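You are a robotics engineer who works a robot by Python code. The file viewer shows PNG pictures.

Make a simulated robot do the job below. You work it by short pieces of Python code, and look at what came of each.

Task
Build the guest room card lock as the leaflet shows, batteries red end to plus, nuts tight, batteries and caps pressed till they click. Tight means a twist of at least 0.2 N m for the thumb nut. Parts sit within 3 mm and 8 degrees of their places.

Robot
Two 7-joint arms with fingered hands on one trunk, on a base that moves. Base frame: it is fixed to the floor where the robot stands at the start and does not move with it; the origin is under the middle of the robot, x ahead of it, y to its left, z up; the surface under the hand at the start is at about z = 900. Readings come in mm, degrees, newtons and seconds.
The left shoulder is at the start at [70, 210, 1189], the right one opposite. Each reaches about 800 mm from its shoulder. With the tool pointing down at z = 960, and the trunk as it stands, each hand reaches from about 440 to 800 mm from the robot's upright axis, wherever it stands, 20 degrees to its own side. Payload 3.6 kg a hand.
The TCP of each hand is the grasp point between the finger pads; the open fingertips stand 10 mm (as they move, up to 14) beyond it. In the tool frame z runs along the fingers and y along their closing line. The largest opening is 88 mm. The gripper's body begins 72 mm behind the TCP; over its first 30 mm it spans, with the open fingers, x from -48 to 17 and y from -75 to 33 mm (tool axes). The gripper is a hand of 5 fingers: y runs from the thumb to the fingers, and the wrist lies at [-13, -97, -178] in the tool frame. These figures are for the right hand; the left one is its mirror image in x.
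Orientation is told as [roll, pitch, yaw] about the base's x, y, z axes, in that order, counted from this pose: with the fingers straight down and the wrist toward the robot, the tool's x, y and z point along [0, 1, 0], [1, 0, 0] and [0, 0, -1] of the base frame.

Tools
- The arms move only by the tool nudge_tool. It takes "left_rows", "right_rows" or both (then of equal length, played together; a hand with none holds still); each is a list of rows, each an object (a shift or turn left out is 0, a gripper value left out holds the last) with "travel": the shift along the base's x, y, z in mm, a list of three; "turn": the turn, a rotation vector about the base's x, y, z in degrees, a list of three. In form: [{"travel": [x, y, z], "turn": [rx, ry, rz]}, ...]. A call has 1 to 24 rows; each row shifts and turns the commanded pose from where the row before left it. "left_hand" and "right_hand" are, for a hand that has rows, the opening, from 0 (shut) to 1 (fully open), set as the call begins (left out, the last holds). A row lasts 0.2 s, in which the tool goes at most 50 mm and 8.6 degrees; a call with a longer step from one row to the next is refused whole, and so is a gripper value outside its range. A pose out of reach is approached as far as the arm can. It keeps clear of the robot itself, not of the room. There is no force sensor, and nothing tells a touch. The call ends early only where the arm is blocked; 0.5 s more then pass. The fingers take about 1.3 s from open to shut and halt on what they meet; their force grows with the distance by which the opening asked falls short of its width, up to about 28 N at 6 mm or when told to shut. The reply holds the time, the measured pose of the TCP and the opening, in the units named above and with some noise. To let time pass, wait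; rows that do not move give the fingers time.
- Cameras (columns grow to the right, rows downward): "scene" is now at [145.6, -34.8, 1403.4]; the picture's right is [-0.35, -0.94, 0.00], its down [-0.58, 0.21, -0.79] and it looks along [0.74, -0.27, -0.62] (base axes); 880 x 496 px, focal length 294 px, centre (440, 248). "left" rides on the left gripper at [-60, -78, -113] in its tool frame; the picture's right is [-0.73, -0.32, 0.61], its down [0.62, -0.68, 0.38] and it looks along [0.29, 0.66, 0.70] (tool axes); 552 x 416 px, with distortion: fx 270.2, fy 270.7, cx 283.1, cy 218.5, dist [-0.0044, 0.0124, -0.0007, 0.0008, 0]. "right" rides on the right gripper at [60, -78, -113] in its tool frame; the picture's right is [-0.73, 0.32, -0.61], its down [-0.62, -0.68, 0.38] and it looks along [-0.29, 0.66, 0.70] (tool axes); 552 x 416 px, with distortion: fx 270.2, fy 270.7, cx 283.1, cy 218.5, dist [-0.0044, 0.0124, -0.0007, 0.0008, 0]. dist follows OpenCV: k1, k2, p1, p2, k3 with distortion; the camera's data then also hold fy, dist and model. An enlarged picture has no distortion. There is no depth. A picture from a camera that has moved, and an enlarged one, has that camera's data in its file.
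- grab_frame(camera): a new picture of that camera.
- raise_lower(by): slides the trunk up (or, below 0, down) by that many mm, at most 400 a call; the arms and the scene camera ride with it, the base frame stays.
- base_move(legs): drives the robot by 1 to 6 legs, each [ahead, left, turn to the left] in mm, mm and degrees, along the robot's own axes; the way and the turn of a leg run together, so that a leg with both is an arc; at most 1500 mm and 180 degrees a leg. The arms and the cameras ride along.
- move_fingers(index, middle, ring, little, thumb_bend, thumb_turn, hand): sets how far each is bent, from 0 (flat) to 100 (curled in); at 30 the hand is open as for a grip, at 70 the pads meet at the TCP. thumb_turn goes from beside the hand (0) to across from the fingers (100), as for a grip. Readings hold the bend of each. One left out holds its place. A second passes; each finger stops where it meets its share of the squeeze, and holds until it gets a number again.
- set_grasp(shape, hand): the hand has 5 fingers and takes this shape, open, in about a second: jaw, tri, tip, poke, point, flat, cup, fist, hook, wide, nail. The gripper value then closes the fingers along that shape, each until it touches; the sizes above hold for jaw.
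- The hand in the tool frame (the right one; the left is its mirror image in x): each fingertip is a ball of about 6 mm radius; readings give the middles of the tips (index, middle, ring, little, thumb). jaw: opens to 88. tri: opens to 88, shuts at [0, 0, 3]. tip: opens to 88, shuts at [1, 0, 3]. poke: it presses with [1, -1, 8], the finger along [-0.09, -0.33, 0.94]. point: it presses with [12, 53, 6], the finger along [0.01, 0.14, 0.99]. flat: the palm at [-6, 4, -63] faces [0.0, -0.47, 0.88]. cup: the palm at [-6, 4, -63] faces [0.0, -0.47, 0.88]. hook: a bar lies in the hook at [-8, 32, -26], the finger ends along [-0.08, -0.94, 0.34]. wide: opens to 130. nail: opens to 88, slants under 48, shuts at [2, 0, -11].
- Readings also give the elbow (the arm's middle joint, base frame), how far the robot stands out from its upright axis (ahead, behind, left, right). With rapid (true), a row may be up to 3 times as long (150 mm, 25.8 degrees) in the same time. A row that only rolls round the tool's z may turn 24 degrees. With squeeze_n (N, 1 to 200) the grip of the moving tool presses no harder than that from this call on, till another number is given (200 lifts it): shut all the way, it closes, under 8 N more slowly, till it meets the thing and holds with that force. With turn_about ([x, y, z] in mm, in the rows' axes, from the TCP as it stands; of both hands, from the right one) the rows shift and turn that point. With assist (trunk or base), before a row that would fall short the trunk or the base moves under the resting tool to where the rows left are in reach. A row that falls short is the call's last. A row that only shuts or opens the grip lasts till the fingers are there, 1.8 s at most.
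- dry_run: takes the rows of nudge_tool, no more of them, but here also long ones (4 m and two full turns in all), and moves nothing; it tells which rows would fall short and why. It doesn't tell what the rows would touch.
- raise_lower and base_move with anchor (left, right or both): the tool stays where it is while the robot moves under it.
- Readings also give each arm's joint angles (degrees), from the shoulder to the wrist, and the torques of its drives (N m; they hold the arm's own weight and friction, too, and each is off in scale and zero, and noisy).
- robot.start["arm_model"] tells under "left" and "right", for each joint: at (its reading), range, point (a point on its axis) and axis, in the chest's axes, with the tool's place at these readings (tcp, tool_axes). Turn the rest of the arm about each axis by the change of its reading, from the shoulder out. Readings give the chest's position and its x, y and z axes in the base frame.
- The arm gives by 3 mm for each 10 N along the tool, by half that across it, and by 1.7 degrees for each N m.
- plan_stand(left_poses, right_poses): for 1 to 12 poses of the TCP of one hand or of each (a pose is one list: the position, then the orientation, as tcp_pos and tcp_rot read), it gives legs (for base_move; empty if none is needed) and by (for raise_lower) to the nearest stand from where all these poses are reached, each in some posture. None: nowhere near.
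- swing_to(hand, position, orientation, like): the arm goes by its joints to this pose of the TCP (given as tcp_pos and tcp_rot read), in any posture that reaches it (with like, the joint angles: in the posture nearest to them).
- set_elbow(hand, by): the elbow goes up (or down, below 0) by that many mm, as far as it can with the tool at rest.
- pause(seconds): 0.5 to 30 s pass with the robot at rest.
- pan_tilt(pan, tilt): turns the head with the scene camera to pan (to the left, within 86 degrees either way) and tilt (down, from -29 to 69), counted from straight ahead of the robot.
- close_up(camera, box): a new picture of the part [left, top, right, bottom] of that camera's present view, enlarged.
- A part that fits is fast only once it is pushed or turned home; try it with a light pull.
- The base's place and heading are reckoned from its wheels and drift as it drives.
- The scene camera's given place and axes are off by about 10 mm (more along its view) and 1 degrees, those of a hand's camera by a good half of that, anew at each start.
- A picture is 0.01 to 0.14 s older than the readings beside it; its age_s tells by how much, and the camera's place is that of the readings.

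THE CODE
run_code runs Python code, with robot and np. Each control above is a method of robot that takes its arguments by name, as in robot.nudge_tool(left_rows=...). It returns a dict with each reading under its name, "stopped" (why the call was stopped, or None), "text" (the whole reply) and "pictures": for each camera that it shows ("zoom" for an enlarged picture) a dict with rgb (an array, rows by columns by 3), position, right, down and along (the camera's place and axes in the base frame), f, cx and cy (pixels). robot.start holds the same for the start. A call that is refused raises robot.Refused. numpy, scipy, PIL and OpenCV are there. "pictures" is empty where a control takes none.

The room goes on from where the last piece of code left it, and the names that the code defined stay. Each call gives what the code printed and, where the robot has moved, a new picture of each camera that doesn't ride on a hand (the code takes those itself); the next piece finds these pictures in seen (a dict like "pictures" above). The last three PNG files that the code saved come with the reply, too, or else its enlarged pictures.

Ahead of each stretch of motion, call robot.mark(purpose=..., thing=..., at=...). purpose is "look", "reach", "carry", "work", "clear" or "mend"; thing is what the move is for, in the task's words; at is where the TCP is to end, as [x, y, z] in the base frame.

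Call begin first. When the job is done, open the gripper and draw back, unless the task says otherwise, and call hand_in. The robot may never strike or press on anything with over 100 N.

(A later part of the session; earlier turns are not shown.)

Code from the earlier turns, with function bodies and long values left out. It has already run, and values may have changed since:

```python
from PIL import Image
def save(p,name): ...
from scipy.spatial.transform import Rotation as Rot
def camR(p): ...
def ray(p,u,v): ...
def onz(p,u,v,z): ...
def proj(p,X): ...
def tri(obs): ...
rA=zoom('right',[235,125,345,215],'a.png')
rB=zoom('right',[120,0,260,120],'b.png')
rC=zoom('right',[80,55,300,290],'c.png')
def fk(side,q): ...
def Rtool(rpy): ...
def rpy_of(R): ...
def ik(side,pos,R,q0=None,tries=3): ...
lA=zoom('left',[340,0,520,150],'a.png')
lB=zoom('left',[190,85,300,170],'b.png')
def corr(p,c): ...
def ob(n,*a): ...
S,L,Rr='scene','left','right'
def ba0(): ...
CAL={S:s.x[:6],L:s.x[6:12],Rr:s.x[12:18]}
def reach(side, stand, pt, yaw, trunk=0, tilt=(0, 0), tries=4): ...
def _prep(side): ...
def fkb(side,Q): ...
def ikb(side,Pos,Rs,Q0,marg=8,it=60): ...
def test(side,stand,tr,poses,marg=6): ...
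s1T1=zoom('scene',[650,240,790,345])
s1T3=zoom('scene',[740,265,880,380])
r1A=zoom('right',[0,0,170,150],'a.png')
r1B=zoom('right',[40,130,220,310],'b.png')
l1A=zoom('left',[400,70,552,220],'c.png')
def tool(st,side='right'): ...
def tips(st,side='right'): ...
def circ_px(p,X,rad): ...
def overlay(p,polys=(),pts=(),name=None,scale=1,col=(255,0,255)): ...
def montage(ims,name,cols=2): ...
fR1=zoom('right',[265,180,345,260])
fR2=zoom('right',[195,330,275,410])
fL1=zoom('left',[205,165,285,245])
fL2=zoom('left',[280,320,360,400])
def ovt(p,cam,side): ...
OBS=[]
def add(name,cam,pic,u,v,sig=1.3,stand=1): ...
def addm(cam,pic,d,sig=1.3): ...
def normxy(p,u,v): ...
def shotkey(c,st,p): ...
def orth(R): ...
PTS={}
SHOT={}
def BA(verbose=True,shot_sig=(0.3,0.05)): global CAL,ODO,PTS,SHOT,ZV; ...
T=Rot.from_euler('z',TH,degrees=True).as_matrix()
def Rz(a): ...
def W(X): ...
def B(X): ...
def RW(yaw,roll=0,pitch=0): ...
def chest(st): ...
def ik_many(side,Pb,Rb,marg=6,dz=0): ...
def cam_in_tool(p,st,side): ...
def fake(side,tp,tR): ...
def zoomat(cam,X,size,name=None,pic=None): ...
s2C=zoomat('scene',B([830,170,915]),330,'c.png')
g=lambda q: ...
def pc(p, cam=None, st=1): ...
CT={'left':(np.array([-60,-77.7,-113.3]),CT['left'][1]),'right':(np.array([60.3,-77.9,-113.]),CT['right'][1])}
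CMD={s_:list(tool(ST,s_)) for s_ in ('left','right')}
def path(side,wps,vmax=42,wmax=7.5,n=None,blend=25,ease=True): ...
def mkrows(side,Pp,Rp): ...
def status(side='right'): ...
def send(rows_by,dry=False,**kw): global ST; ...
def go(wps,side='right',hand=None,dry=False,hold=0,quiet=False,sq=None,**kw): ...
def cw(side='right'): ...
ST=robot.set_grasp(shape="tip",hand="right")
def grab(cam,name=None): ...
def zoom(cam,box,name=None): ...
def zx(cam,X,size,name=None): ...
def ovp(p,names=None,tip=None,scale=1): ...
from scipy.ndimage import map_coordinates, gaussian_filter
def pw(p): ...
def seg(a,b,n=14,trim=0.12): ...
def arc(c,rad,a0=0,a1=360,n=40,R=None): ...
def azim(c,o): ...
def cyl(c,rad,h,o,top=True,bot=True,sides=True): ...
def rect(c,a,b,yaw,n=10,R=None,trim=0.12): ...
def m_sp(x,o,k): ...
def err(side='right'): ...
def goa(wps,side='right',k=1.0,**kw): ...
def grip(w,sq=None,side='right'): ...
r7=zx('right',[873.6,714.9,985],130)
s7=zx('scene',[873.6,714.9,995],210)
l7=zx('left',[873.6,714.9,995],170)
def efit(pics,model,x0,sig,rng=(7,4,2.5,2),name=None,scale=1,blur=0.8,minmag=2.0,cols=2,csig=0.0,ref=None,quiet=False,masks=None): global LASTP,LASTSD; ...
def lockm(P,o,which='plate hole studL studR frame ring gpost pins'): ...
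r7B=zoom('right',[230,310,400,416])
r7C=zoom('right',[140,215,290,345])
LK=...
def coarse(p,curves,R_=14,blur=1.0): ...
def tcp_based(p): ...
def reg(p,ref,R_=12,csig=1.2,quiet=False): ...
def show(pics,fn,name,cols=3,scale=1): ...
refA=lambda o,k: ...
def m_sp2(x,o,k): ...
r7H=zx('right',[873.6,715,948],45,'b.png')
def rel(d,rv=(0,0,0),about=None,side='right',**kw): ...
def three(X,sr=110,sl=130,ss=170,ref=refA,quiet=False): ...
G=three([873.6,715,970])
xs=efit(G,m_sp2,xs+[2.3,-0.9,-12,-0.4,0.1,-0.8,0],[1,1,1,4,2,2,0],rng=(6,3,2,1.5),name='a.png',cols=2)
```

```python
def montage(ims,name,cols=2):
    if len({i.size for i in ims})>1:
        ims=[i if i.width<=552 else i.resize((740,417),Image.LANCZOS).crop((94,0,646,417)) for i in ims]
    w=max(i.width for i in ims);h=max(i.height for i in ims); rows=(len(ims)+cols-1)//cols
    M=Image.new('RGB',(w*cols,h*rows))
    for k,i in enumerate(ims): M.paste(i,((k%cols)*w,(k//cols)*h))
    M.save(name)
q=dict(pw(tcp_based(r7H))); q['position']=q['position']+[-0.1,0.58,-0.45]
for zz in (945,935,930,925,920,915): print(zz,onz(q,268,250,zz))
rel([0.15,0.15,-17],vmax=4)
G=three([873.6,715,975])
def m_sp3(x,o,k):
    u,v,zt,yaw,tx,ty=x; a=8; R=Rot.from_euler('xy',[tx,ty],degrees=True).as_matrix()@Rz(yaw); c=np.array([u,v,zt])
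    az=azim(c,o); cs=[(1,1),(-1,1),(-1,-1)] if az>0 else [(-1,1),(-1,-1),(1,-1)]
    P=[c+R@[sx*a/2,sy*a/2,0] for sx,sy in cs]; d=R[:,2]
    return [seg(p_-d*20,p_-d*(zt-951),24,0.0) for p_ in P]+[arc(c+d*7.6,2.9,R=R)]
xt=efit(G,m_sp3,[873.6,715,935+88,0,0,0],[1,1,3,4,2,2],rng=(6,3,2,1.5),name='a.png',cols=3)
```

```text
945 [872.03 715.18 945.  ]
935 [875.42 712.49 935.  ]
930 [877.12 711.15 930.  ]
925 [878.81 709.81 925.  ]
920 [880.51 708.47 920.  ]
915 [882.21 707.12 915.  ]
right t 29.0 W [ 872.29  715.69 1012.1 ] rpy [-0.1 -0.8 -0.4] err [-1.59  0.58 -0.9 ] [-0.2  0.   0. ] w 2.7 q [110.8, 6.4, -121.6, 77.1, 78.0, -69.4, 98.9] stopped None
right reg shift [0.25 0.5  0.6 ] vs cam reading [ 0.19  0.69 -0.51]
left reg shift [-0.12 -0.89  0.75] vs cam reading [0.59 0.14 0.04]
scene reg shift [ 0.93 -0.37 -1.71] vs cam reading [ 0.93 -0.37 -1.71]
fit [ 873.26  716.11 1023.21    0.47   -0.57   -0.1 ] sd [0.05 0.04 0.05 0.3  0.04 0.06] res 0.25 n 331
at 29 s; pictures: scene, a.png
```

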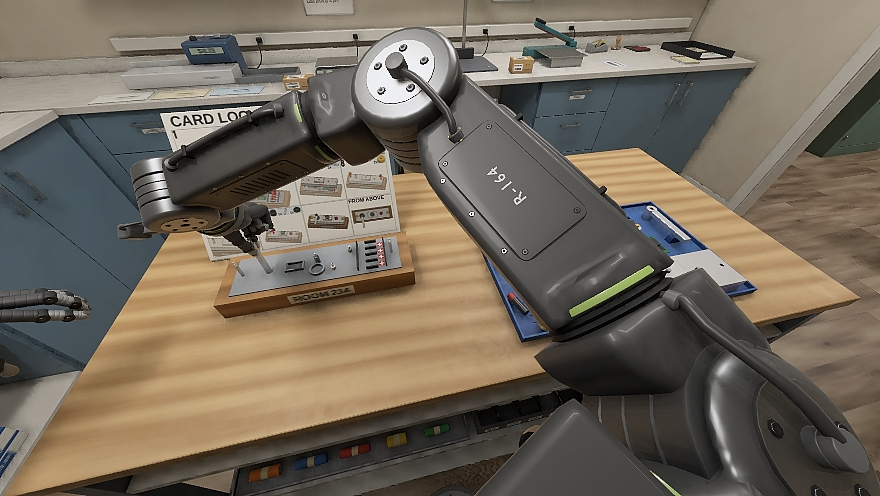

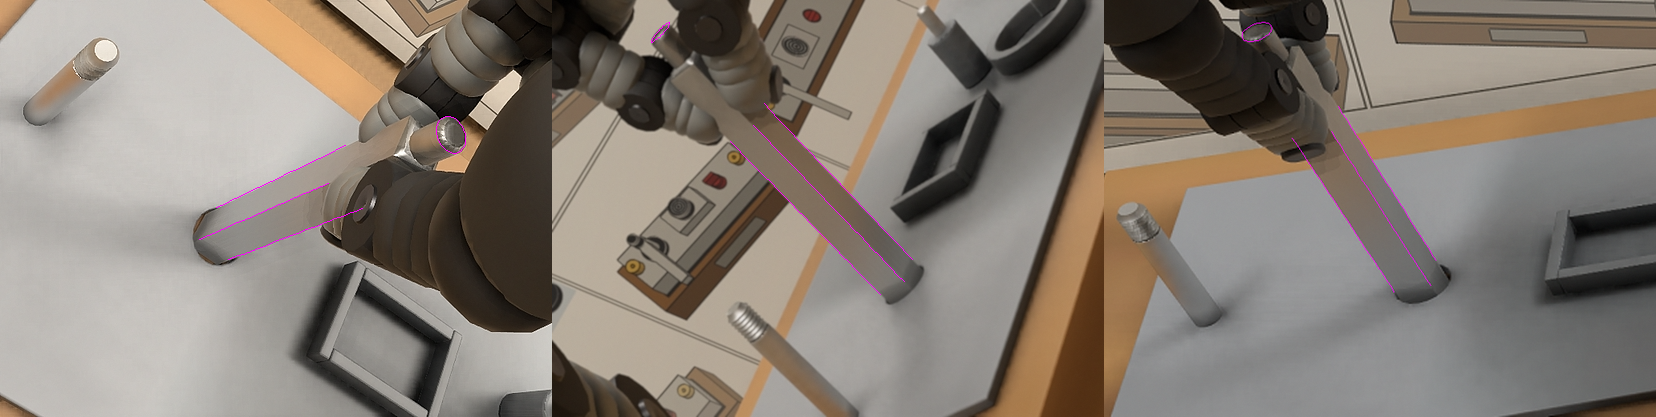

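```python
robot.mark(purpose="work",thing="the spindle",at=B([873.6,715,1001]).tolist())
tq0=ST['right_joint torques']
rel([0.3,-0.9,-12],vmax=4)
print(tq0,ST['right_joint torques'])
G=three([873.6,715,975],quiet=True)
xt=efit(G,m_sp3,[873.6,715,1014,0,0,0],[1,1,3,4,2,2],rng=(12,6,3,2,1.5),name='a.png',cols=3)
```

```text
right t 30.5 W [ 873.49  714.18 1003.5 ] rpy [ 0.  -0.7 -0.3] err [-0.69 -0.04  2.5 ] [-0.1  0.1  0.1] w 2.8 q [109.7, 6.4, -121.9, 77.1, 76.8, -68.8, 99.6] stopped None
[21.87, 0.98, 5.77, -2.78, -0.76, -0.03, 0.1] [15.54, 1.24, 3.48, -1.21, 0.36, -0.02, -0.03]
fit [ 873.96  714.71 1016.04    0.58    0.32    0.15] sd [0.05 0.03 0.05 0.29 0.04 0.06] res 0.24 n 326
at 31 s; pictures: scene, a.png
```

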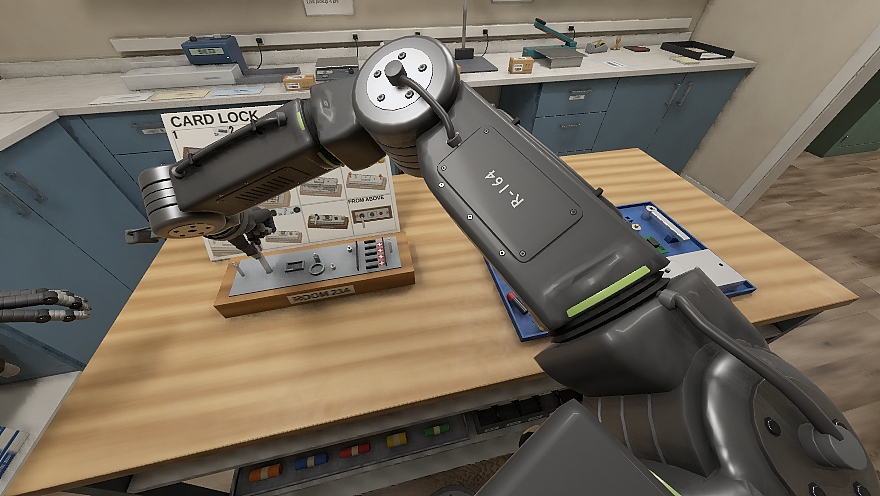

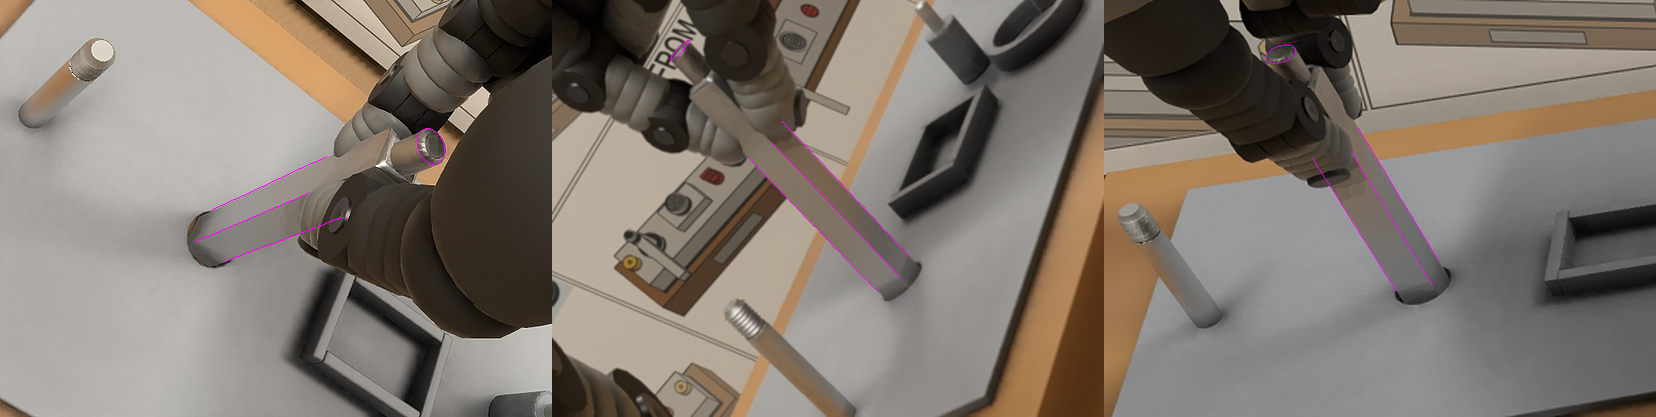

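```python
s2C['_cam']='scene'; s1T1['_cam']='scene'; s1T3['_cam']='scene'
def m_cam(x,o,k):
    u,v,zt,yaw,rad,h,a,ll,lw,lh=x; c=np.array([u,v,zt]); R=Rz(yaw); out=[arc(c,rad,yaw+30,yaw+330)]+cyl(c,rad,h,o,top=False)+rect(c,a,a,yaw,n=6,trim=.2)
    P=[c+R@[s,t,-lh] for s,t in ((rad+1,lw/2),(ll,lw/2),(ll,-lw/2),(rad+1,-lw/2))]
    return out+[seg(P[i],P[i+1],8) for i in range(3)]
q=pw(s2C); print([onz(q,*uv,920.6) for uv in [(335,145),(301,101),(326,99),(320,139),(345,137),(351,151),(326,154)]])
xc=efit([s2C],m_cam,[886,186.6,920.6,-8,12,13,9,26,9,1],[1,1,0,8,1,2,1,3,1,2],rng=(6,3,2,1.5))
def m_disc(x,o,k):
    u,v,zt,yaw,rad,h,a=x; c=np.array([u,v,zt]); return cyl(c,rad,h,o)+(rect(c,a,a,yaw,n=6,trim=.2) if a>0 else [])
print([onz(q,*uv,916.9) for uv in [(664,306),(689,304),(696,320),(671,323)]])
xg=efit([s2C],m_disc,[778.1,99,916.9,-20,17,10,9],[1,1,0,12,1,2,1],rng=(6,3,2,1.5))
overlay(q,[proj(q,c) for c in m_cam(xc,q['position'],0)+m_disc(xg,q['position'],0)],name='a.png')
```

```text
[array([885.99, 186.47, 920.6 ]), array([913.58, 189.26, 920.6 ]), array([912.44, 178.89, 920.6 ]), array([890.59, 190.85, 920.6 ]), array([889.45, 180.71, 920.6 ]), array([881.34, 181.75, 920.6 ]), array([881.93, 192.02, 920.6 ])]
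fit [885.83 186.3  920.6   -5.16  12.74  14.14   8.95  28.01   9.48   0.08] sd [0.11 0.08 0.   1.48 0.07 0.21 0.22 1.14 0.23 1.04] res 0.24 n 133 
[array([782.52, 102.7 , 916.9 ]), array([781.36,  93.32, 916.9 ]), array([773.82,  95.09, 916.9 ]), array([774.55, 104.64, 916.9 ])]
fit [778.11  98.99 916.9  -13.41  16.9   10.09   8.6 ] sd [0.08 0.07 0.   3.28 0.05 0.21 0.2 ] res 0.2 n 105
at 31 s; pictures: a.png
```

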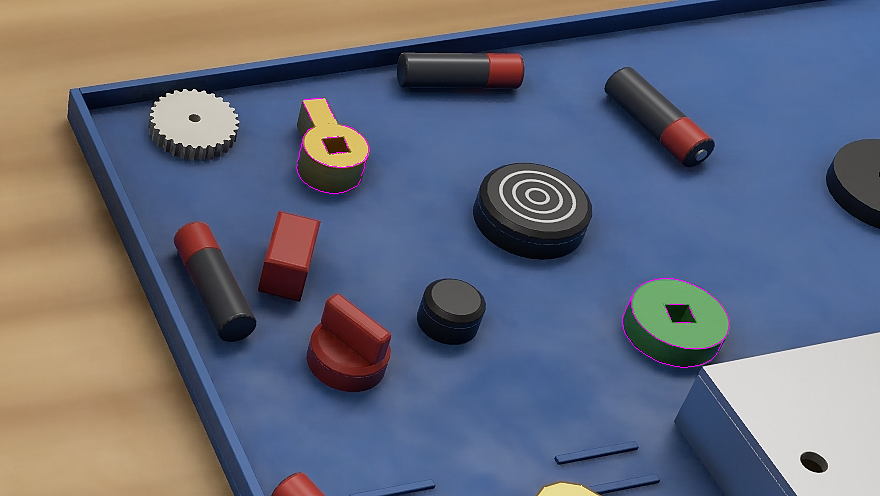

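```python
robot.mark(purpose="clear",thing="the spindle",at=B([873,715,1045]).tolist())
c=cw()
go([(c[0],c[1],c[2]+3)],hand=0.35,hold=2,quiet=True)
go([(c[0],c[1],1045)],vmax=25,quiet=True)
robot.mark(purpose="reach",thing="the cam",at=B([886,186.3,918]).tolist())
go([(872,640,1055,8),(880,330,1020,68),(886,186.3,965,85)],vmax=45)
ST=robot.set_grasp(shape="tri",hand="right"); print(ST['right_fingertips'],ST['right_gripper_width'],ST['right_bend'])
r8=grab('right','a.png'); r8c=zx('right',[890,186,915],80); s8=zx('scene',[873.6,715,985],200)
l8=zx('left',[873.6,715,985],140)
montage([overlay(r8),overlay(r8c),overlay(l8)],'a.png',3)
```

```text
right t 37.1 W [886.03 187.89 963.4 ] rpy [ 0.1  0.1 85. ] err [ 0.03  1.59 -1.6 ] [-0.09  0.11  0.  ] w 28.7 q [107.6, 88.5, -117.0, 77.6, 129.4, -72.0, -81.1] stopped None
[[6.6, 49.3, 2.6], [-8.3, 45.0, 3.6], [-20.9, -6.0, -47.1], [-31.9, -7.2, -52.2], [-0.5, -48.4, 0.7]] 81.4 [30.0, 35.0, 95.0, 96.0, 33.0, 98.0]
at 38 s; pictures: scene, a.png
```

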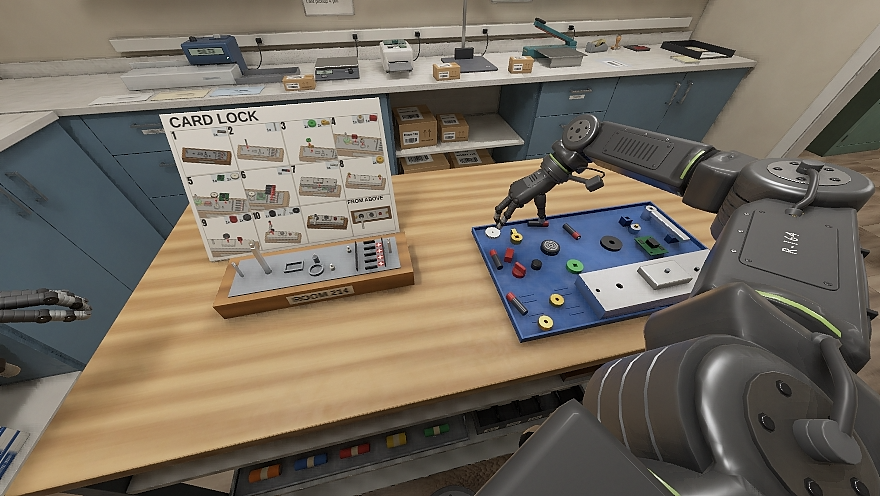

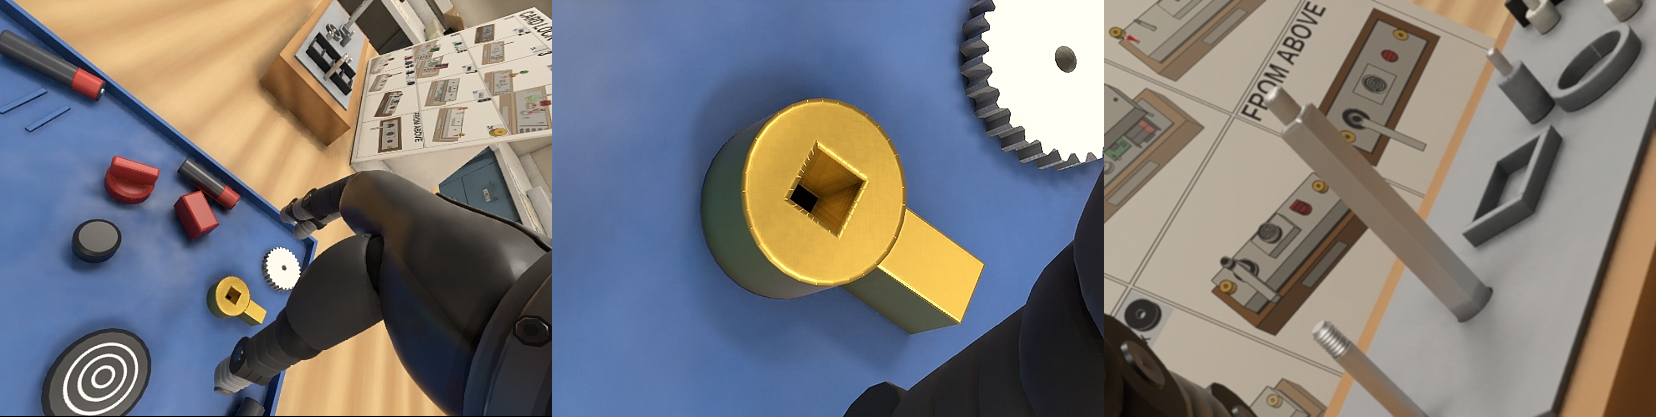

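```python
r8a=zoom('right',[60,140,250,280]); r8b=zoom('right',[190,225,330,335]); r8d=zoom('right',[25,315,165,416]); r8e=zoom('right',[0,20,130,140]); r8f=zoom('right',[255,0,385,150])
s8t=zx('scene',[860,180,915],260)
montage([overlay(x_) for x_ in (r8a,r8b,r8d,r8f)],'a.png',2)
q=pw(tcp_based(r8c)); xc1=efit([q],m_cam,[885.8,186.3,920.6,-5.2,13,14,9,28,10,0],[2,2,0,4,0.3,1,1,1,1,1],rng=(14,7,3,2))
G=[reg(s8,refA),reg(l8,refA)]
xt=efit(G,m_sp3,xt,[1,1,1,4,2,2],rng=(6,3,2,1.5))
```

```text
fit [886.75 187.15 920.6   -4.38  12.68  14.15   9.09  27.55   9.52   0.06] sd [0.04 0.03 0.   0.51 0.03 0.18 0.08 0.23 0.08 0.42] res 0.26 n 130 
scene reg shift [ 0.64 -0.69 -1.18] vs cam reading [ 0.64 -0.69 -1.18]
left reg shift [-0.13  0.65  1.85] vs cam reading [-0.66  1.49  0.14]
fit [ 873.84  715.06 1016.52    1.4     0.02    0.06] sd [0.08 0.05 0.06 0.4  0.07 0.11] res 0.15 n 222
at 38 s; pictures: a.png
```

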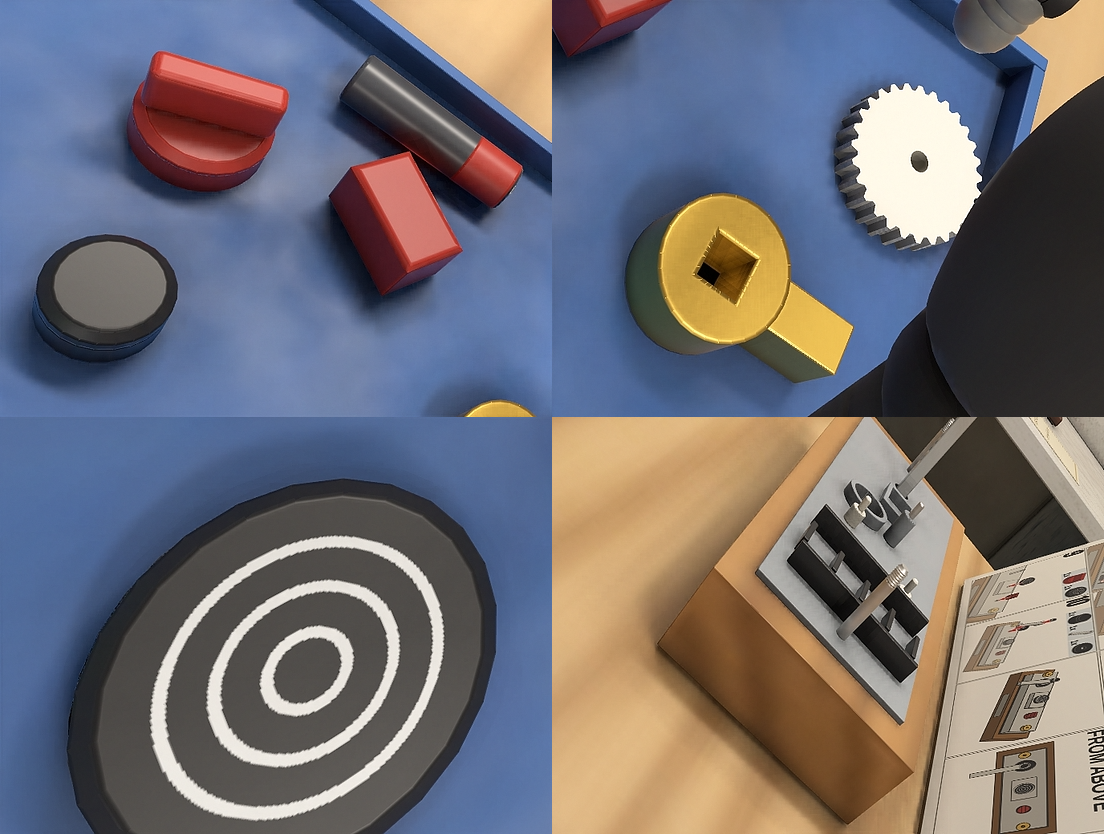

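```python
st1=dict(left_tcp_pos=[945.0,620.8,1111.1],left_tcp_rot=[0,0.1,7.0],right_tcp_pos=[939.9,117.9,1092.2],right_tcp_rot=[0.1,0,7.1])
for q_,c_,s_ in [(x_,'right',robot.start) for x_ in (rA,rB,rC)]+[(x_,'left',robot.start) for x_ in (lA,lB)]+[(x_,'right',st1) for x_ in (r1A,r1B,fR1,fR2)]+[(x_,'left',st1) for x_ in (l1A,fL1,fL2)]:
    q_['_cam']=c_; q_['_st']=s_
addm(Rr,r8b,dict(gear=(367,161),cam=(174,267),trayFL=(497,65))); addm(Rr,r8a,dict(cap=(109,285))); addm(Rr,r8d,dict(reader=(307,253)))
addm(Rr,r8f,dict(bNR=(163,153),bNRb=(105,228),bFR=(361,356),pNR=(204,154),pFR=(352,303),studR=(350,151)))
addm(Rr,r7C,dict(studL=(135,134),hole=(243,290),pFL=(149,12))); addm(Rr,r7B,dict(gpost=(247,181),pin1=(277,341),pin2=(385,231),plus4=(477,297),plus3=(470,358),pFR=(544,287)))
def tcp_based(p):
    if p.get('_cam') not in ('left','right') or '_st' not in p or p.get('_W'): return p
    tp,tR=tool(p['_st'],p['_cam']); q=dict(p); q['position']=tp+tR@CT[p['_cam']][0]; return q
OBS[:]=[(o[0],o[1],o[2],tcp_based(o[3]))+o[4:] for o in OBS]
tr_=tips({**robot.start,**st1},'right'); tl_=tips({**robot.start,**st1},'left')
SD=BA(shot_sig=(0.6,0.07))
for n in 'hole studL studR gpost pin1 pin2 pNR pFL gear cam cap reader green spin'.split(): print(n,W(PTS[n]),SD[n])
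for k,v in SHOT.items(): print(k[:2],np.round(k[2:5]),v)
```

```text
[[ 7.18  1.82 10.04 -0.84  0.77  0.83]
 [ 0.57  3.29  4.42 -0.37  0.42 -0.01]
 [ 7.61 -4.41 -3.6   0.77 -0.14 -0.38]]
sd [[1.   1.1  0.64 0.1  0.08 0.05]
 [0.64 0.65 0.76 0.1  0.09 0.07]
 [0.52 0.5  0.53 0.08 0.1  0.06]]
odo [3.77 2.67 0.12] z {'cover': 936.85, 'frame': 953.36, 'nut': 920.93, 'pcb': 916.22, 'pin': 962.45, 'plate': 947.78, 'spc': 995.24, 'stud': 985.22, 'table': 902.91, 'wood': 944.39}
rms 0.5738649741810404 big []
shots max [0.5  0.33 1.34 0.03 0.08 0.06]
hole [873.73 715.12 947.78] [0.46 0.32 0.47]
studL [874.09 762.11 985.2 ] [0.5  0.33 0.49]
studR [873.9  478.04 985.23] [0.46 0.34 0.48]
gpost [878.5  624.   972.26] [0.45 0.3  0.5 ]
pin1 [852.83 593.05 962.45] [0.43 0.3  0.48]
pin2 [894.7  561.16 962.44] [0.45 0.32 0.48]
pNR [828.25 463.42 947.7 ] [0.44 0.36 0.47]
pFL [919.53 776.45 947.78] [0.59 0.36 0.48]
gear [920.19 232.04 914.12] [0.55 0.42 0.62]
cam [885.48 186.83 920.75] [0.53 0.42 0.65]
cap [800.3  177.28 920.3 ] [0.47 0.46 0.61]
reader [842.09 122.89 920.44] [0.49 0.45 0.68]
green [777.92  99.34 916.93] [0.6  0.55 0.69]
spin [ 881.98 -102.38 1002.5 ] [0.54 0.64 0.7 ]
('scene', 0) [ 146.  -35. 1403.] [ 0.08  0.03 -0.19  0.01  0.01  0.  ]
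('right', 0) [ 407. -258. 1204.] [ 0.26 -0.11 -0.34  0.02 -0.    0.01]
('left', 0) [ 472.  120. 1224.] [-0.24 -0.22  0.04  0.02 -0.01 -0.03]
('scene', 1) [ 560.  390. 1384.] [-0.45  0.02  0.47 -0.02 -0.08  0.01]
('right', 1) [ 855.  168. 1205.] [-0.03  0.23  1.34 -0.03  0.03 -0.06]
('left', 1) [ 875.  552. 1224.] [ 0.5   0.31  0.1  -0.02  0.03  0.02]
('scene', 1) [ 555.  335. 1393.] [ 0.26  0.01 -0.09 -0.01  0.04 -0.  ]
('right', 1) [ 756. -278. 1159.] [-0.19 -0.33 -0.03  0.02 -0.01  0.02]
('left', 1) [ 899.  775. 1099.] [-0.21  0.   -0.09 -0.01 -0.    0.01]
('scene', 1) [ 555.  334. 1393.] [ 0.14 -0.05 -0.13  0.01  0.03 -0.  ]
('right', 1) [ 817. -130. 1077.] [ 0.03  0.08 -0.51  0.02 -0.    0.01]
('right', 1) [ 988.  508. 1155.] [ 0.09  0.01 -0.09  0.   -0.02  0.  ]
at 38 s; pictures: none, as the robot has not moved
```

```python
def tcp_for(c,yaw,off=(0,0,0)):
    """TCP position that puts tool-frame offset off at the work point c"""
    return np.array(c,float)-Rtool([0,0,yaw])@np.array(off,float)
tp=tcp_for([885.7,186.9,916],85.2,(-0.7,0.7,3))
go([tuple(tp-[0,0.5,-0.8])+(85.2,)],hand=0.47,vmax=14)
print(tp,ST['right_fingertips'],W(tips(ST)[[0,1,4]]))
def pc(p,cam=None,st=1):
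    if cam is None: cam='scene' if p['rgb'].shape[1]>600 else p['_cam']
    p=tcp_based(p); return corr(p,CAL[cam]+SHOT.get(shotkey(cam,st,p),0))
r9=zx('right',[886,187,917],85); s9=zx('scene',[886,187,925],130)
xc2=efit([r9],m_cam,xc1,[2,2,0,4,0,0,0,0,0,0],rng=(14,7,3,2))
def ovtips(p,idx=(0,1,4),side='right',curves=()):
    q=pw(p); return overlay(q,[circ_px(q,X,6) for X in W(tips(p['_st'],side))[list(idx)]]+[proj(q,c) for c in curves])
montage([ovtips(r9),ovtips(s9)],'a.png')
```

```text
right t 39.8 W [883.31 185.17 918.8 ] rpy [ 0.1  0.1 85. ] err [-1.64 -0.59 -1.  ] [-0.09  0.11 -0.2 ] w 41.3 q [101.2, 86.8, -119.6, 75.7, 134.4, -65.7, -87.5] stopped None
[884.94 186.26 919.  ] [[7.6, 26.5, 2.6], [-6.9, 26.9, 3.5], [-21.8, -6.0, -46.1], [-29.7, -6.4, -52.0], [-0.1, -27.5, 1.7]] [[878.04 212.23 916.17]
 [892.52 211.36 915.24]
 [881.01 157.76 917.15]]
fit [885.19 186.5  920.6   -6.4   12.68  14.15   9.09  27.55   9.52   0.06] sd [0.04 0.04 0.   1.91 0.   0.   0.   0.   0.   0.  ] res 0.47 n 96
at 40 s; pictures: scene, a.png
```

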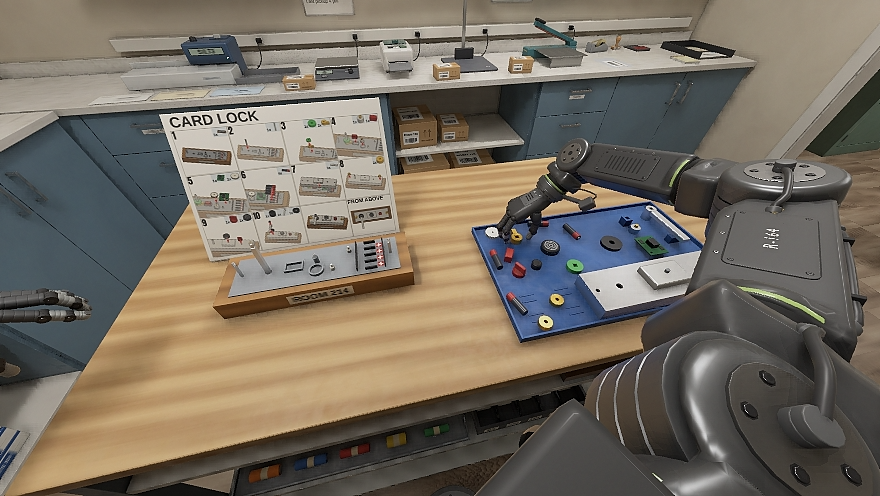

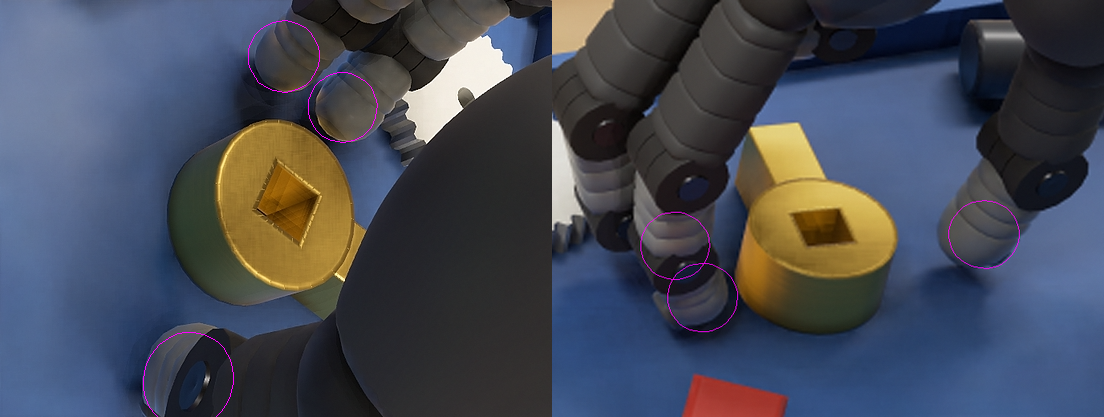

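```python
c=cw()
go([(c[0]+1.8,c[1]+1.0,c[2])],hand=0,sq=12,hold=5)
print(ST['right_fingertips'])
r10=zx('right',[886,187,917],85); s10=zx('scene',[886,187,925],130)
xc2=efit([r10],m_cam,xc2,[2,2,0,4,0,0,0,0,0,0],rng=(14,7,3,2))
montage([ovtips(r10,curves=m_cam(xc2,pw(r10)['position'],0)),ovtips(s10)],'a.png')
```

```text
right t 41.7 W [886.94 186.29 919.1 ] rpy [ 0.1  0.1 85. ] err [ 0.19 -0.47 -0.7 ] [-0.09  0.11 -0.2 ] w 19.1 q [101.0, 86.3, -119.6, 75.2, 134.7, -65.6, -87.6] stopped None
[[6.3, 15.2, 3.1], [-7.6, 13.9, 2.7], [-21.1, -6.2, -51.0], [-30.1, -6.5, -56.5], [-0.1, -16.6, 1.5]]
fit [886.35 186.69 920.6   -8.15  12.68  14.15   9.09  27.55   9.52   0.06] sd [0.04 0.05 0.   0.51 0.   0.   0.   0.   0.   0.  ] res 0.38 n 80
at 42 s; pictures: scene, a.png
```

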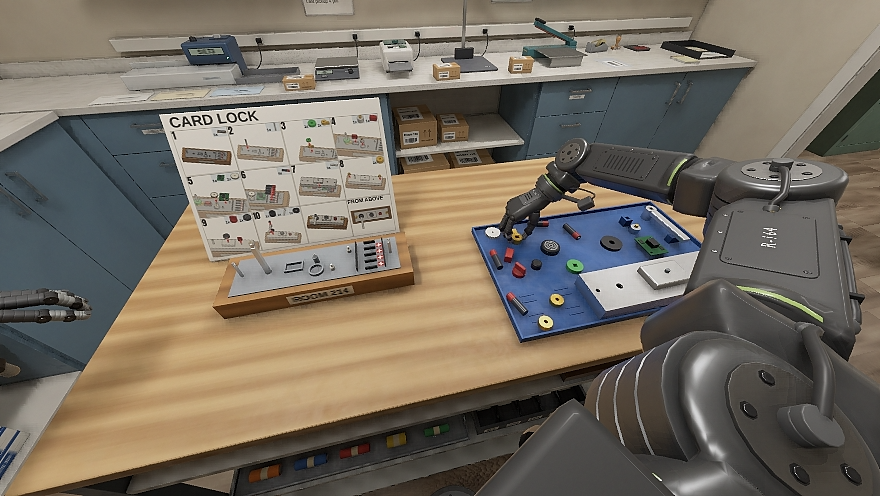

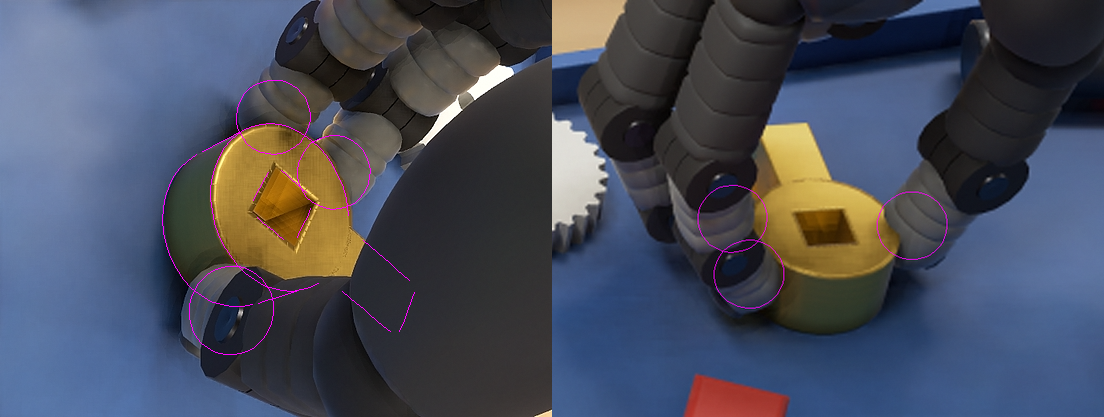

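```python
robot.mark(purpose="carry",thing="the cam",at=B([873.8,715,963]).tolist())
c=cw()
go([(c[0],c[1],945,85),(880,260,1010,76),(874,640,1056,8),(874,715.5,1046,2)],vmax=42)
SP=np.array([873.8,715.05,1016.3])
def m_spin(o,z0=951,z1=None,stub=True):
    a=8; c=SP; az=azim(c,o); cs=[(1,1),(-1,1),(-1,-1)] if az>0 else [(-1,1),(-1,-1),(1,-1)]
    P=[c+Rz(0.8)@[sx*a/2,sy*a/2,0] for sx,sy in cs]
    return [seg([p_[0],p_[1],z0],[p_[0],p_[1],z1 or c[2]-2],24,0) for p_ in P]+(cyl(c+[0,0,7],2.9,6,o,top=False,bot=False) if stub else [])
refB=lambda o,k:lockm(LK,o)+m_spin(o)
G=three([873.8,715,1012],130,150,200,ref=refB)
def pose_R(yaw,tx,ty): return Rot.from_euler('xy',[tx,ty],degrees=True).as_matrix()@Rz(yaw)
def posed(fn):
    """fn(o_local,k)->curves in the part's frame; returns a 6-dof model (u,v,z,yaw,tx,ty)"""
    def m(x,o,k):
        R=pose_R(*x[3:6]); c=np.array(x[:3]); return [cu@R.T+c for cu in fn(R.T@(o-c),k)]
    return m
def f_cam(o,k):
    c=np.zeros(3); out=[arc(c,12.85,30,330)]+cyl(c,12.95,14,o,top=False)+rect(c,9.1,9.1,0,n=8,trim=.2)
    P=[np.array([s,t,0.]) for s,t in ((14,4.8),(27.6,4.8),(27.6,-4.8),(14,-4.8))]
    return out+[seg(P[i],P[i+1],8) for i in range(3)]
tpw=W(tool(ST)[0])
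xc=efit(G,posed(f_cam),[tpw[0],tpw[1]-0.5,tpw[2]+1.5,-90,0,0],[2,2,2,5,3,3],rng=(12,6,3,2,1.5),name='a.png',cols=3)
```

```text
right t 46.2 W [ 874.97  716.52 1044.8 ] rpy [-0.3 -0.2  2.2] err [ 0.96  1.02 -1.2 ] [-0.29 -0.21  0.2 ] w 19.1 q [112.9, 8.0, -118.5, 76.7, 80.0, -70.7, 92.9] stopped None
right reg shift [ 0.15 -1.11  1.05] vs cam reading [ 0.15 -1.11  1.05]
left reg shift [-0.21 -0.09  0.78] vs cam reading [-0.21 -0.09  0.78]
scene reg shift [ 0.09 -0.77 -0.66] vs cam reading [ 0.09 -0.77 -0.66]
fit [ 875.69  716.24 1047.17  -91.37    0.2     3.24] sd [0.06 0.04 0.04 0.37 0.17 0.23] res 0.42 n 300
at 46 s; pictures: scene, a.png
```

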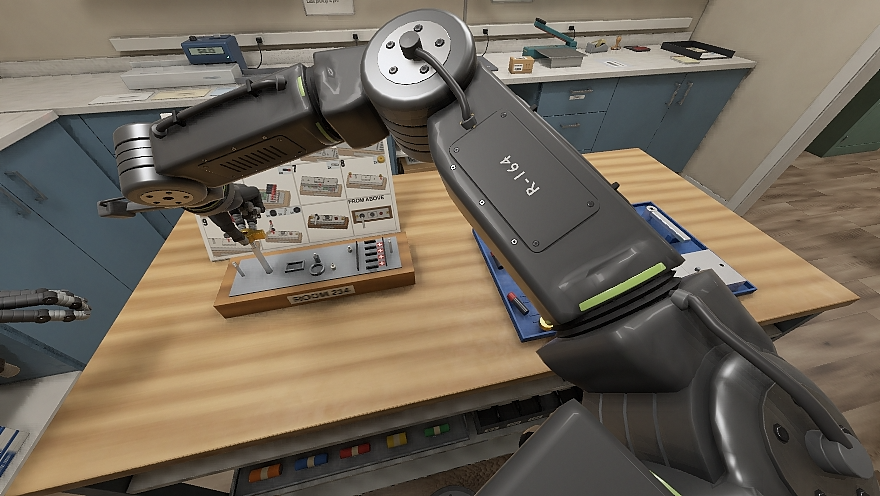

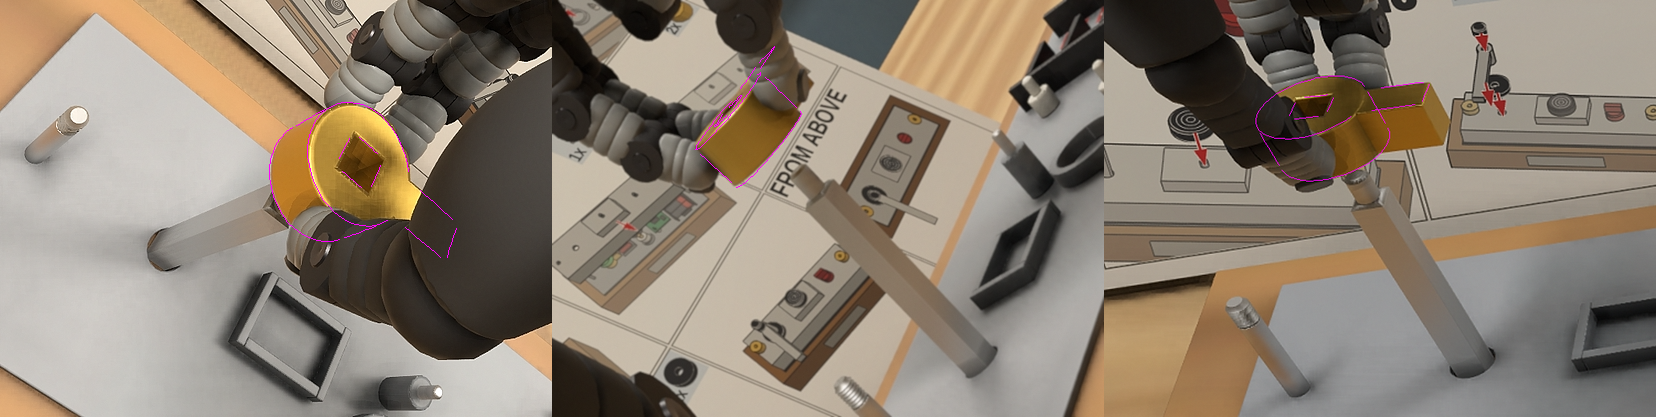

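```python
def align(x,tgt,yaw,first_dz=0,vmax=5,level=1.0,side='right',**kw):
    """x: measured pose of the held part; brings its origin to tgt with that yaw, level; the sideways part comes first"""
    Rm=pose_R(*x[3:6]); Rd=pose_R(yaw,x[4]*(1-level),x[5]*(1-level)); Rw=Rd@Rm.T
    c=cw(side); a=np.array(x[:3])-err(side); d=np.array(tgt,float)-x[:3]
    p1=a+Rw@(c-a)+d; Rn=T@Rw@T.T@CMD[side][1]
    wps=[tuple(p1+[0,0,-d[2]+first_dz])+(Rn,),tuple(p1)+(Rn,)] if d[2]<first_dz-0.5 else [tuple(p1)+(Rn,)]
    go(wps,vmax=vmax,wmax=3,side=side,**kw)
    return np.r_[tgt,yaw,x[4]*(1-level),x[5]*(1-level)]
xe=align(xc,[873.8,715.05,1032.3],-89.2,first_dz=-5)
G=three([873.8,715,1005],120,130,180,ref=lambda o,k:lockm(LK,o)+m_spin(o,z1=1005,stub=False))
xc=efit(G,posed(f_cam),xe,[2,2,2,5,3,3],rng=(8,4,2,1.5),name='a.png',cols=3)
```

```text
right t 47.7 W [ 871.31  712.77 1031.  ] rpy [-0.5 -3.3  4.3] err [-0.93 -1.5  -0.1 ] [-0.18 -0.09  0.11] w 18.3 q [112.6, 8.6, -120.3, 81.0, 74.8, -68.9, 96.9] stopped None
right reg shift [1.   0.27 0.05] vs cam reading [1.   0.27 0.05]
left reg shift [-0.31  0.13  0.92] vs cam reading [-0.31  0.13  0.92]
scene reg shift [ 0.35 -0.6  -0.86] vs cam reading [ 0.35 -0.6  -0.86]
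fit [ 872.46  713.77 1032.82  -86.4     1.16   -1.67] sd [0.05 0.04 0.03 0.35 0.18 0.21] res 0.36 n 282
at 48 s; pictures: scene, a.png
```

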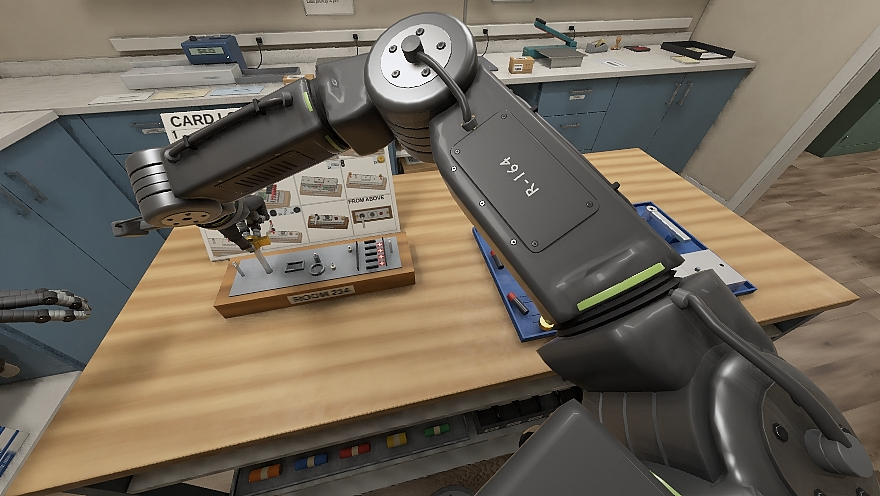

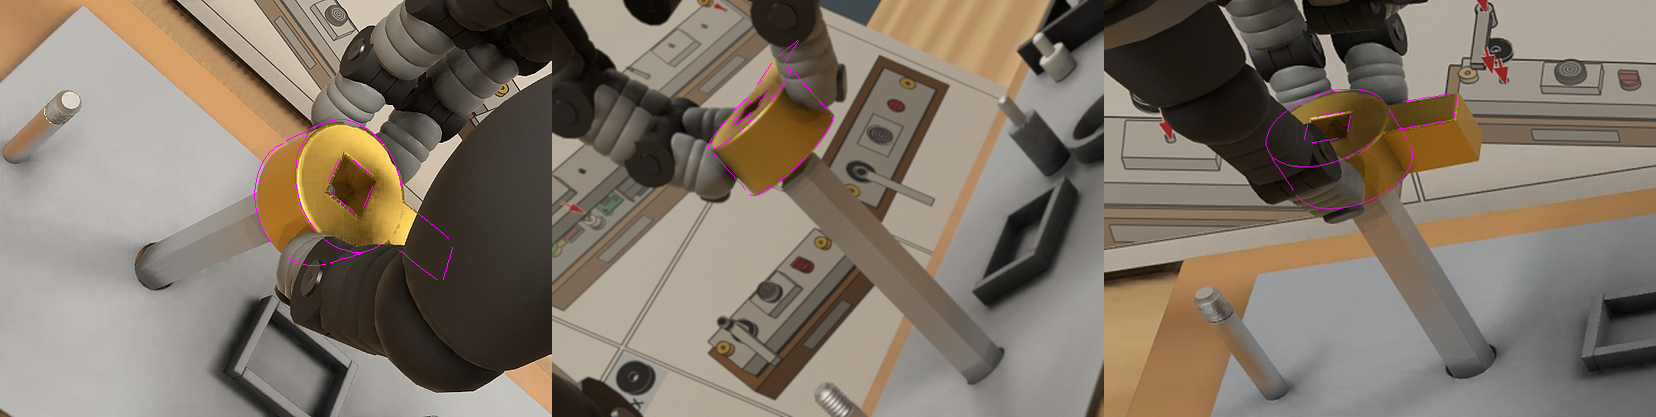

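```python
def jac(side='right',st=None):
    st=st or ST; q=np.array([st[side+'_joint angles']],float); p_,R_,A,P=fkb(side,q); cp,cR=chest(st)
    Jv=np.cross(A[0],p_[0]-P[0])/1000; return W(Jv@cR.T)   # 7x3, work frame
def force(st0,side='right'):
    """outer force on the tool (work frame), from the change of the torques since st0"""
    dt=np.array(ST[side+'_joint torques'])-np.array(st0[side+'_joint torques']); wgt=np.array([1,1,1,1,3,3,3.])
    return -np.linalg.lstsq(jac(side)*wgt[:,None],dt*wgt,rcond=None)[0]
st0=ST
xm=np.r_[872.65,713.9,1032.8,-87.5,0.7,-1.0]
xe=align(xm,[873.7,714.95,1023],-89.2,first_dz=-0.5,vmax=3)
print('F',force(st0))
G=three([873.8,715,1005],120,130,180,ref=lambda o,k:lockm(LK,o)+m_spin(o,z1=998,stub=False),quiet=True)
xc=efit(G,posed(f_cam),xe,[2,2,2,5,3,3],rng=(8,4,2,1.5),name='a.png',cols=3)
```

```text
right t 49.2 W [ 871.78  715.64 1021.3 ] rpy [-1.  -2.2  2.9] err [-1.44  0.3  -0.03] [-0.06 -0.02  0.4 ] w 18.3 q [111.2, 7.5, -120.3, 79.0, 75.5, -69.7, 97.0] stopped None
F [ 0.44  0.45 -0.25]
fit [ 872.38  715.18 1023.05  -88.96   -0.63   -1.02] sd [0.05 0.04 0.03 0.45 0.19 0.23] res 0.38 n 301
at 49 s; pictures: scene, a.png
```

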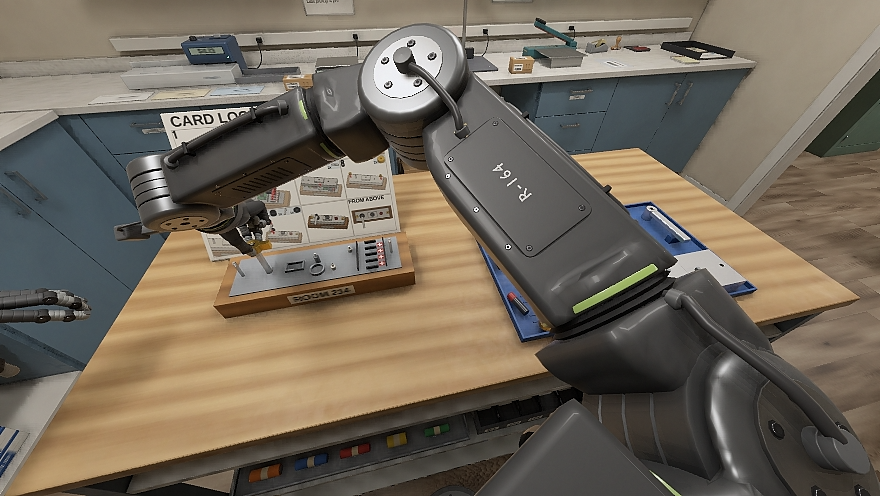

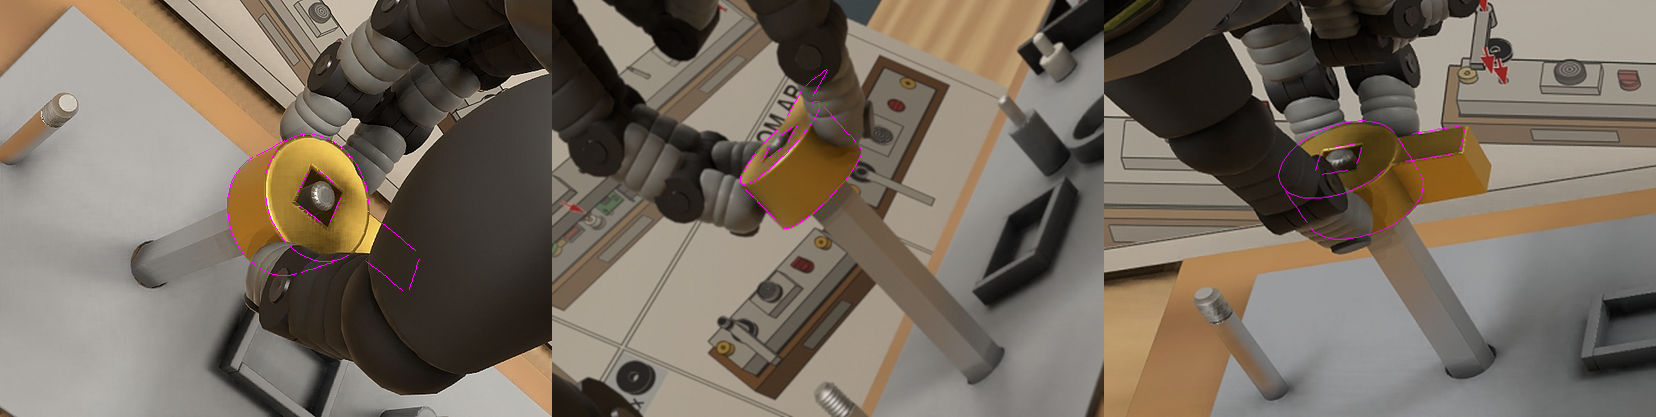

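```python
st0=ST; c=cw()
go([(c[0]+1.1,c[1]-0.2,c[2]-8),(c[0]+1.2,c[1]-0.2,c[2]-57)],vmax=9)
print('F',force(st0))
G=three([873.8,715,985],140,140,190,ref=lambda o,k:lockm(LK,o,'plate studL frame ring gpost pins'),quiet=True)
xc=efit(G,posed(f_cam),[873.6,715,966,-89,0,0],[2,2,2,5,3,3],rng=(8,4,2,1.5),name='a.png',cols=3)
```

```text
right t 51.3 W [872.98 714.13 964.1 ] rpy [-1.  -2.2  2.9] err [-1.44 -1.02 -0.23] [-0.06 -0.02  0.4 ] w 18.6 q [106.0, 5.9, -123.9, 77.8, 71.2, -66.0, 101.4] stopped None
F [ 1.13  0.67 -1.89]
fit [872.84 715.77 967.02 -90.12  -0.43  -1.5 ] sd [0.07 0.04 0.05 0.36 0.23 0.32] res 0.33 n 263
at 51 s; pictures: scene, a.png
```

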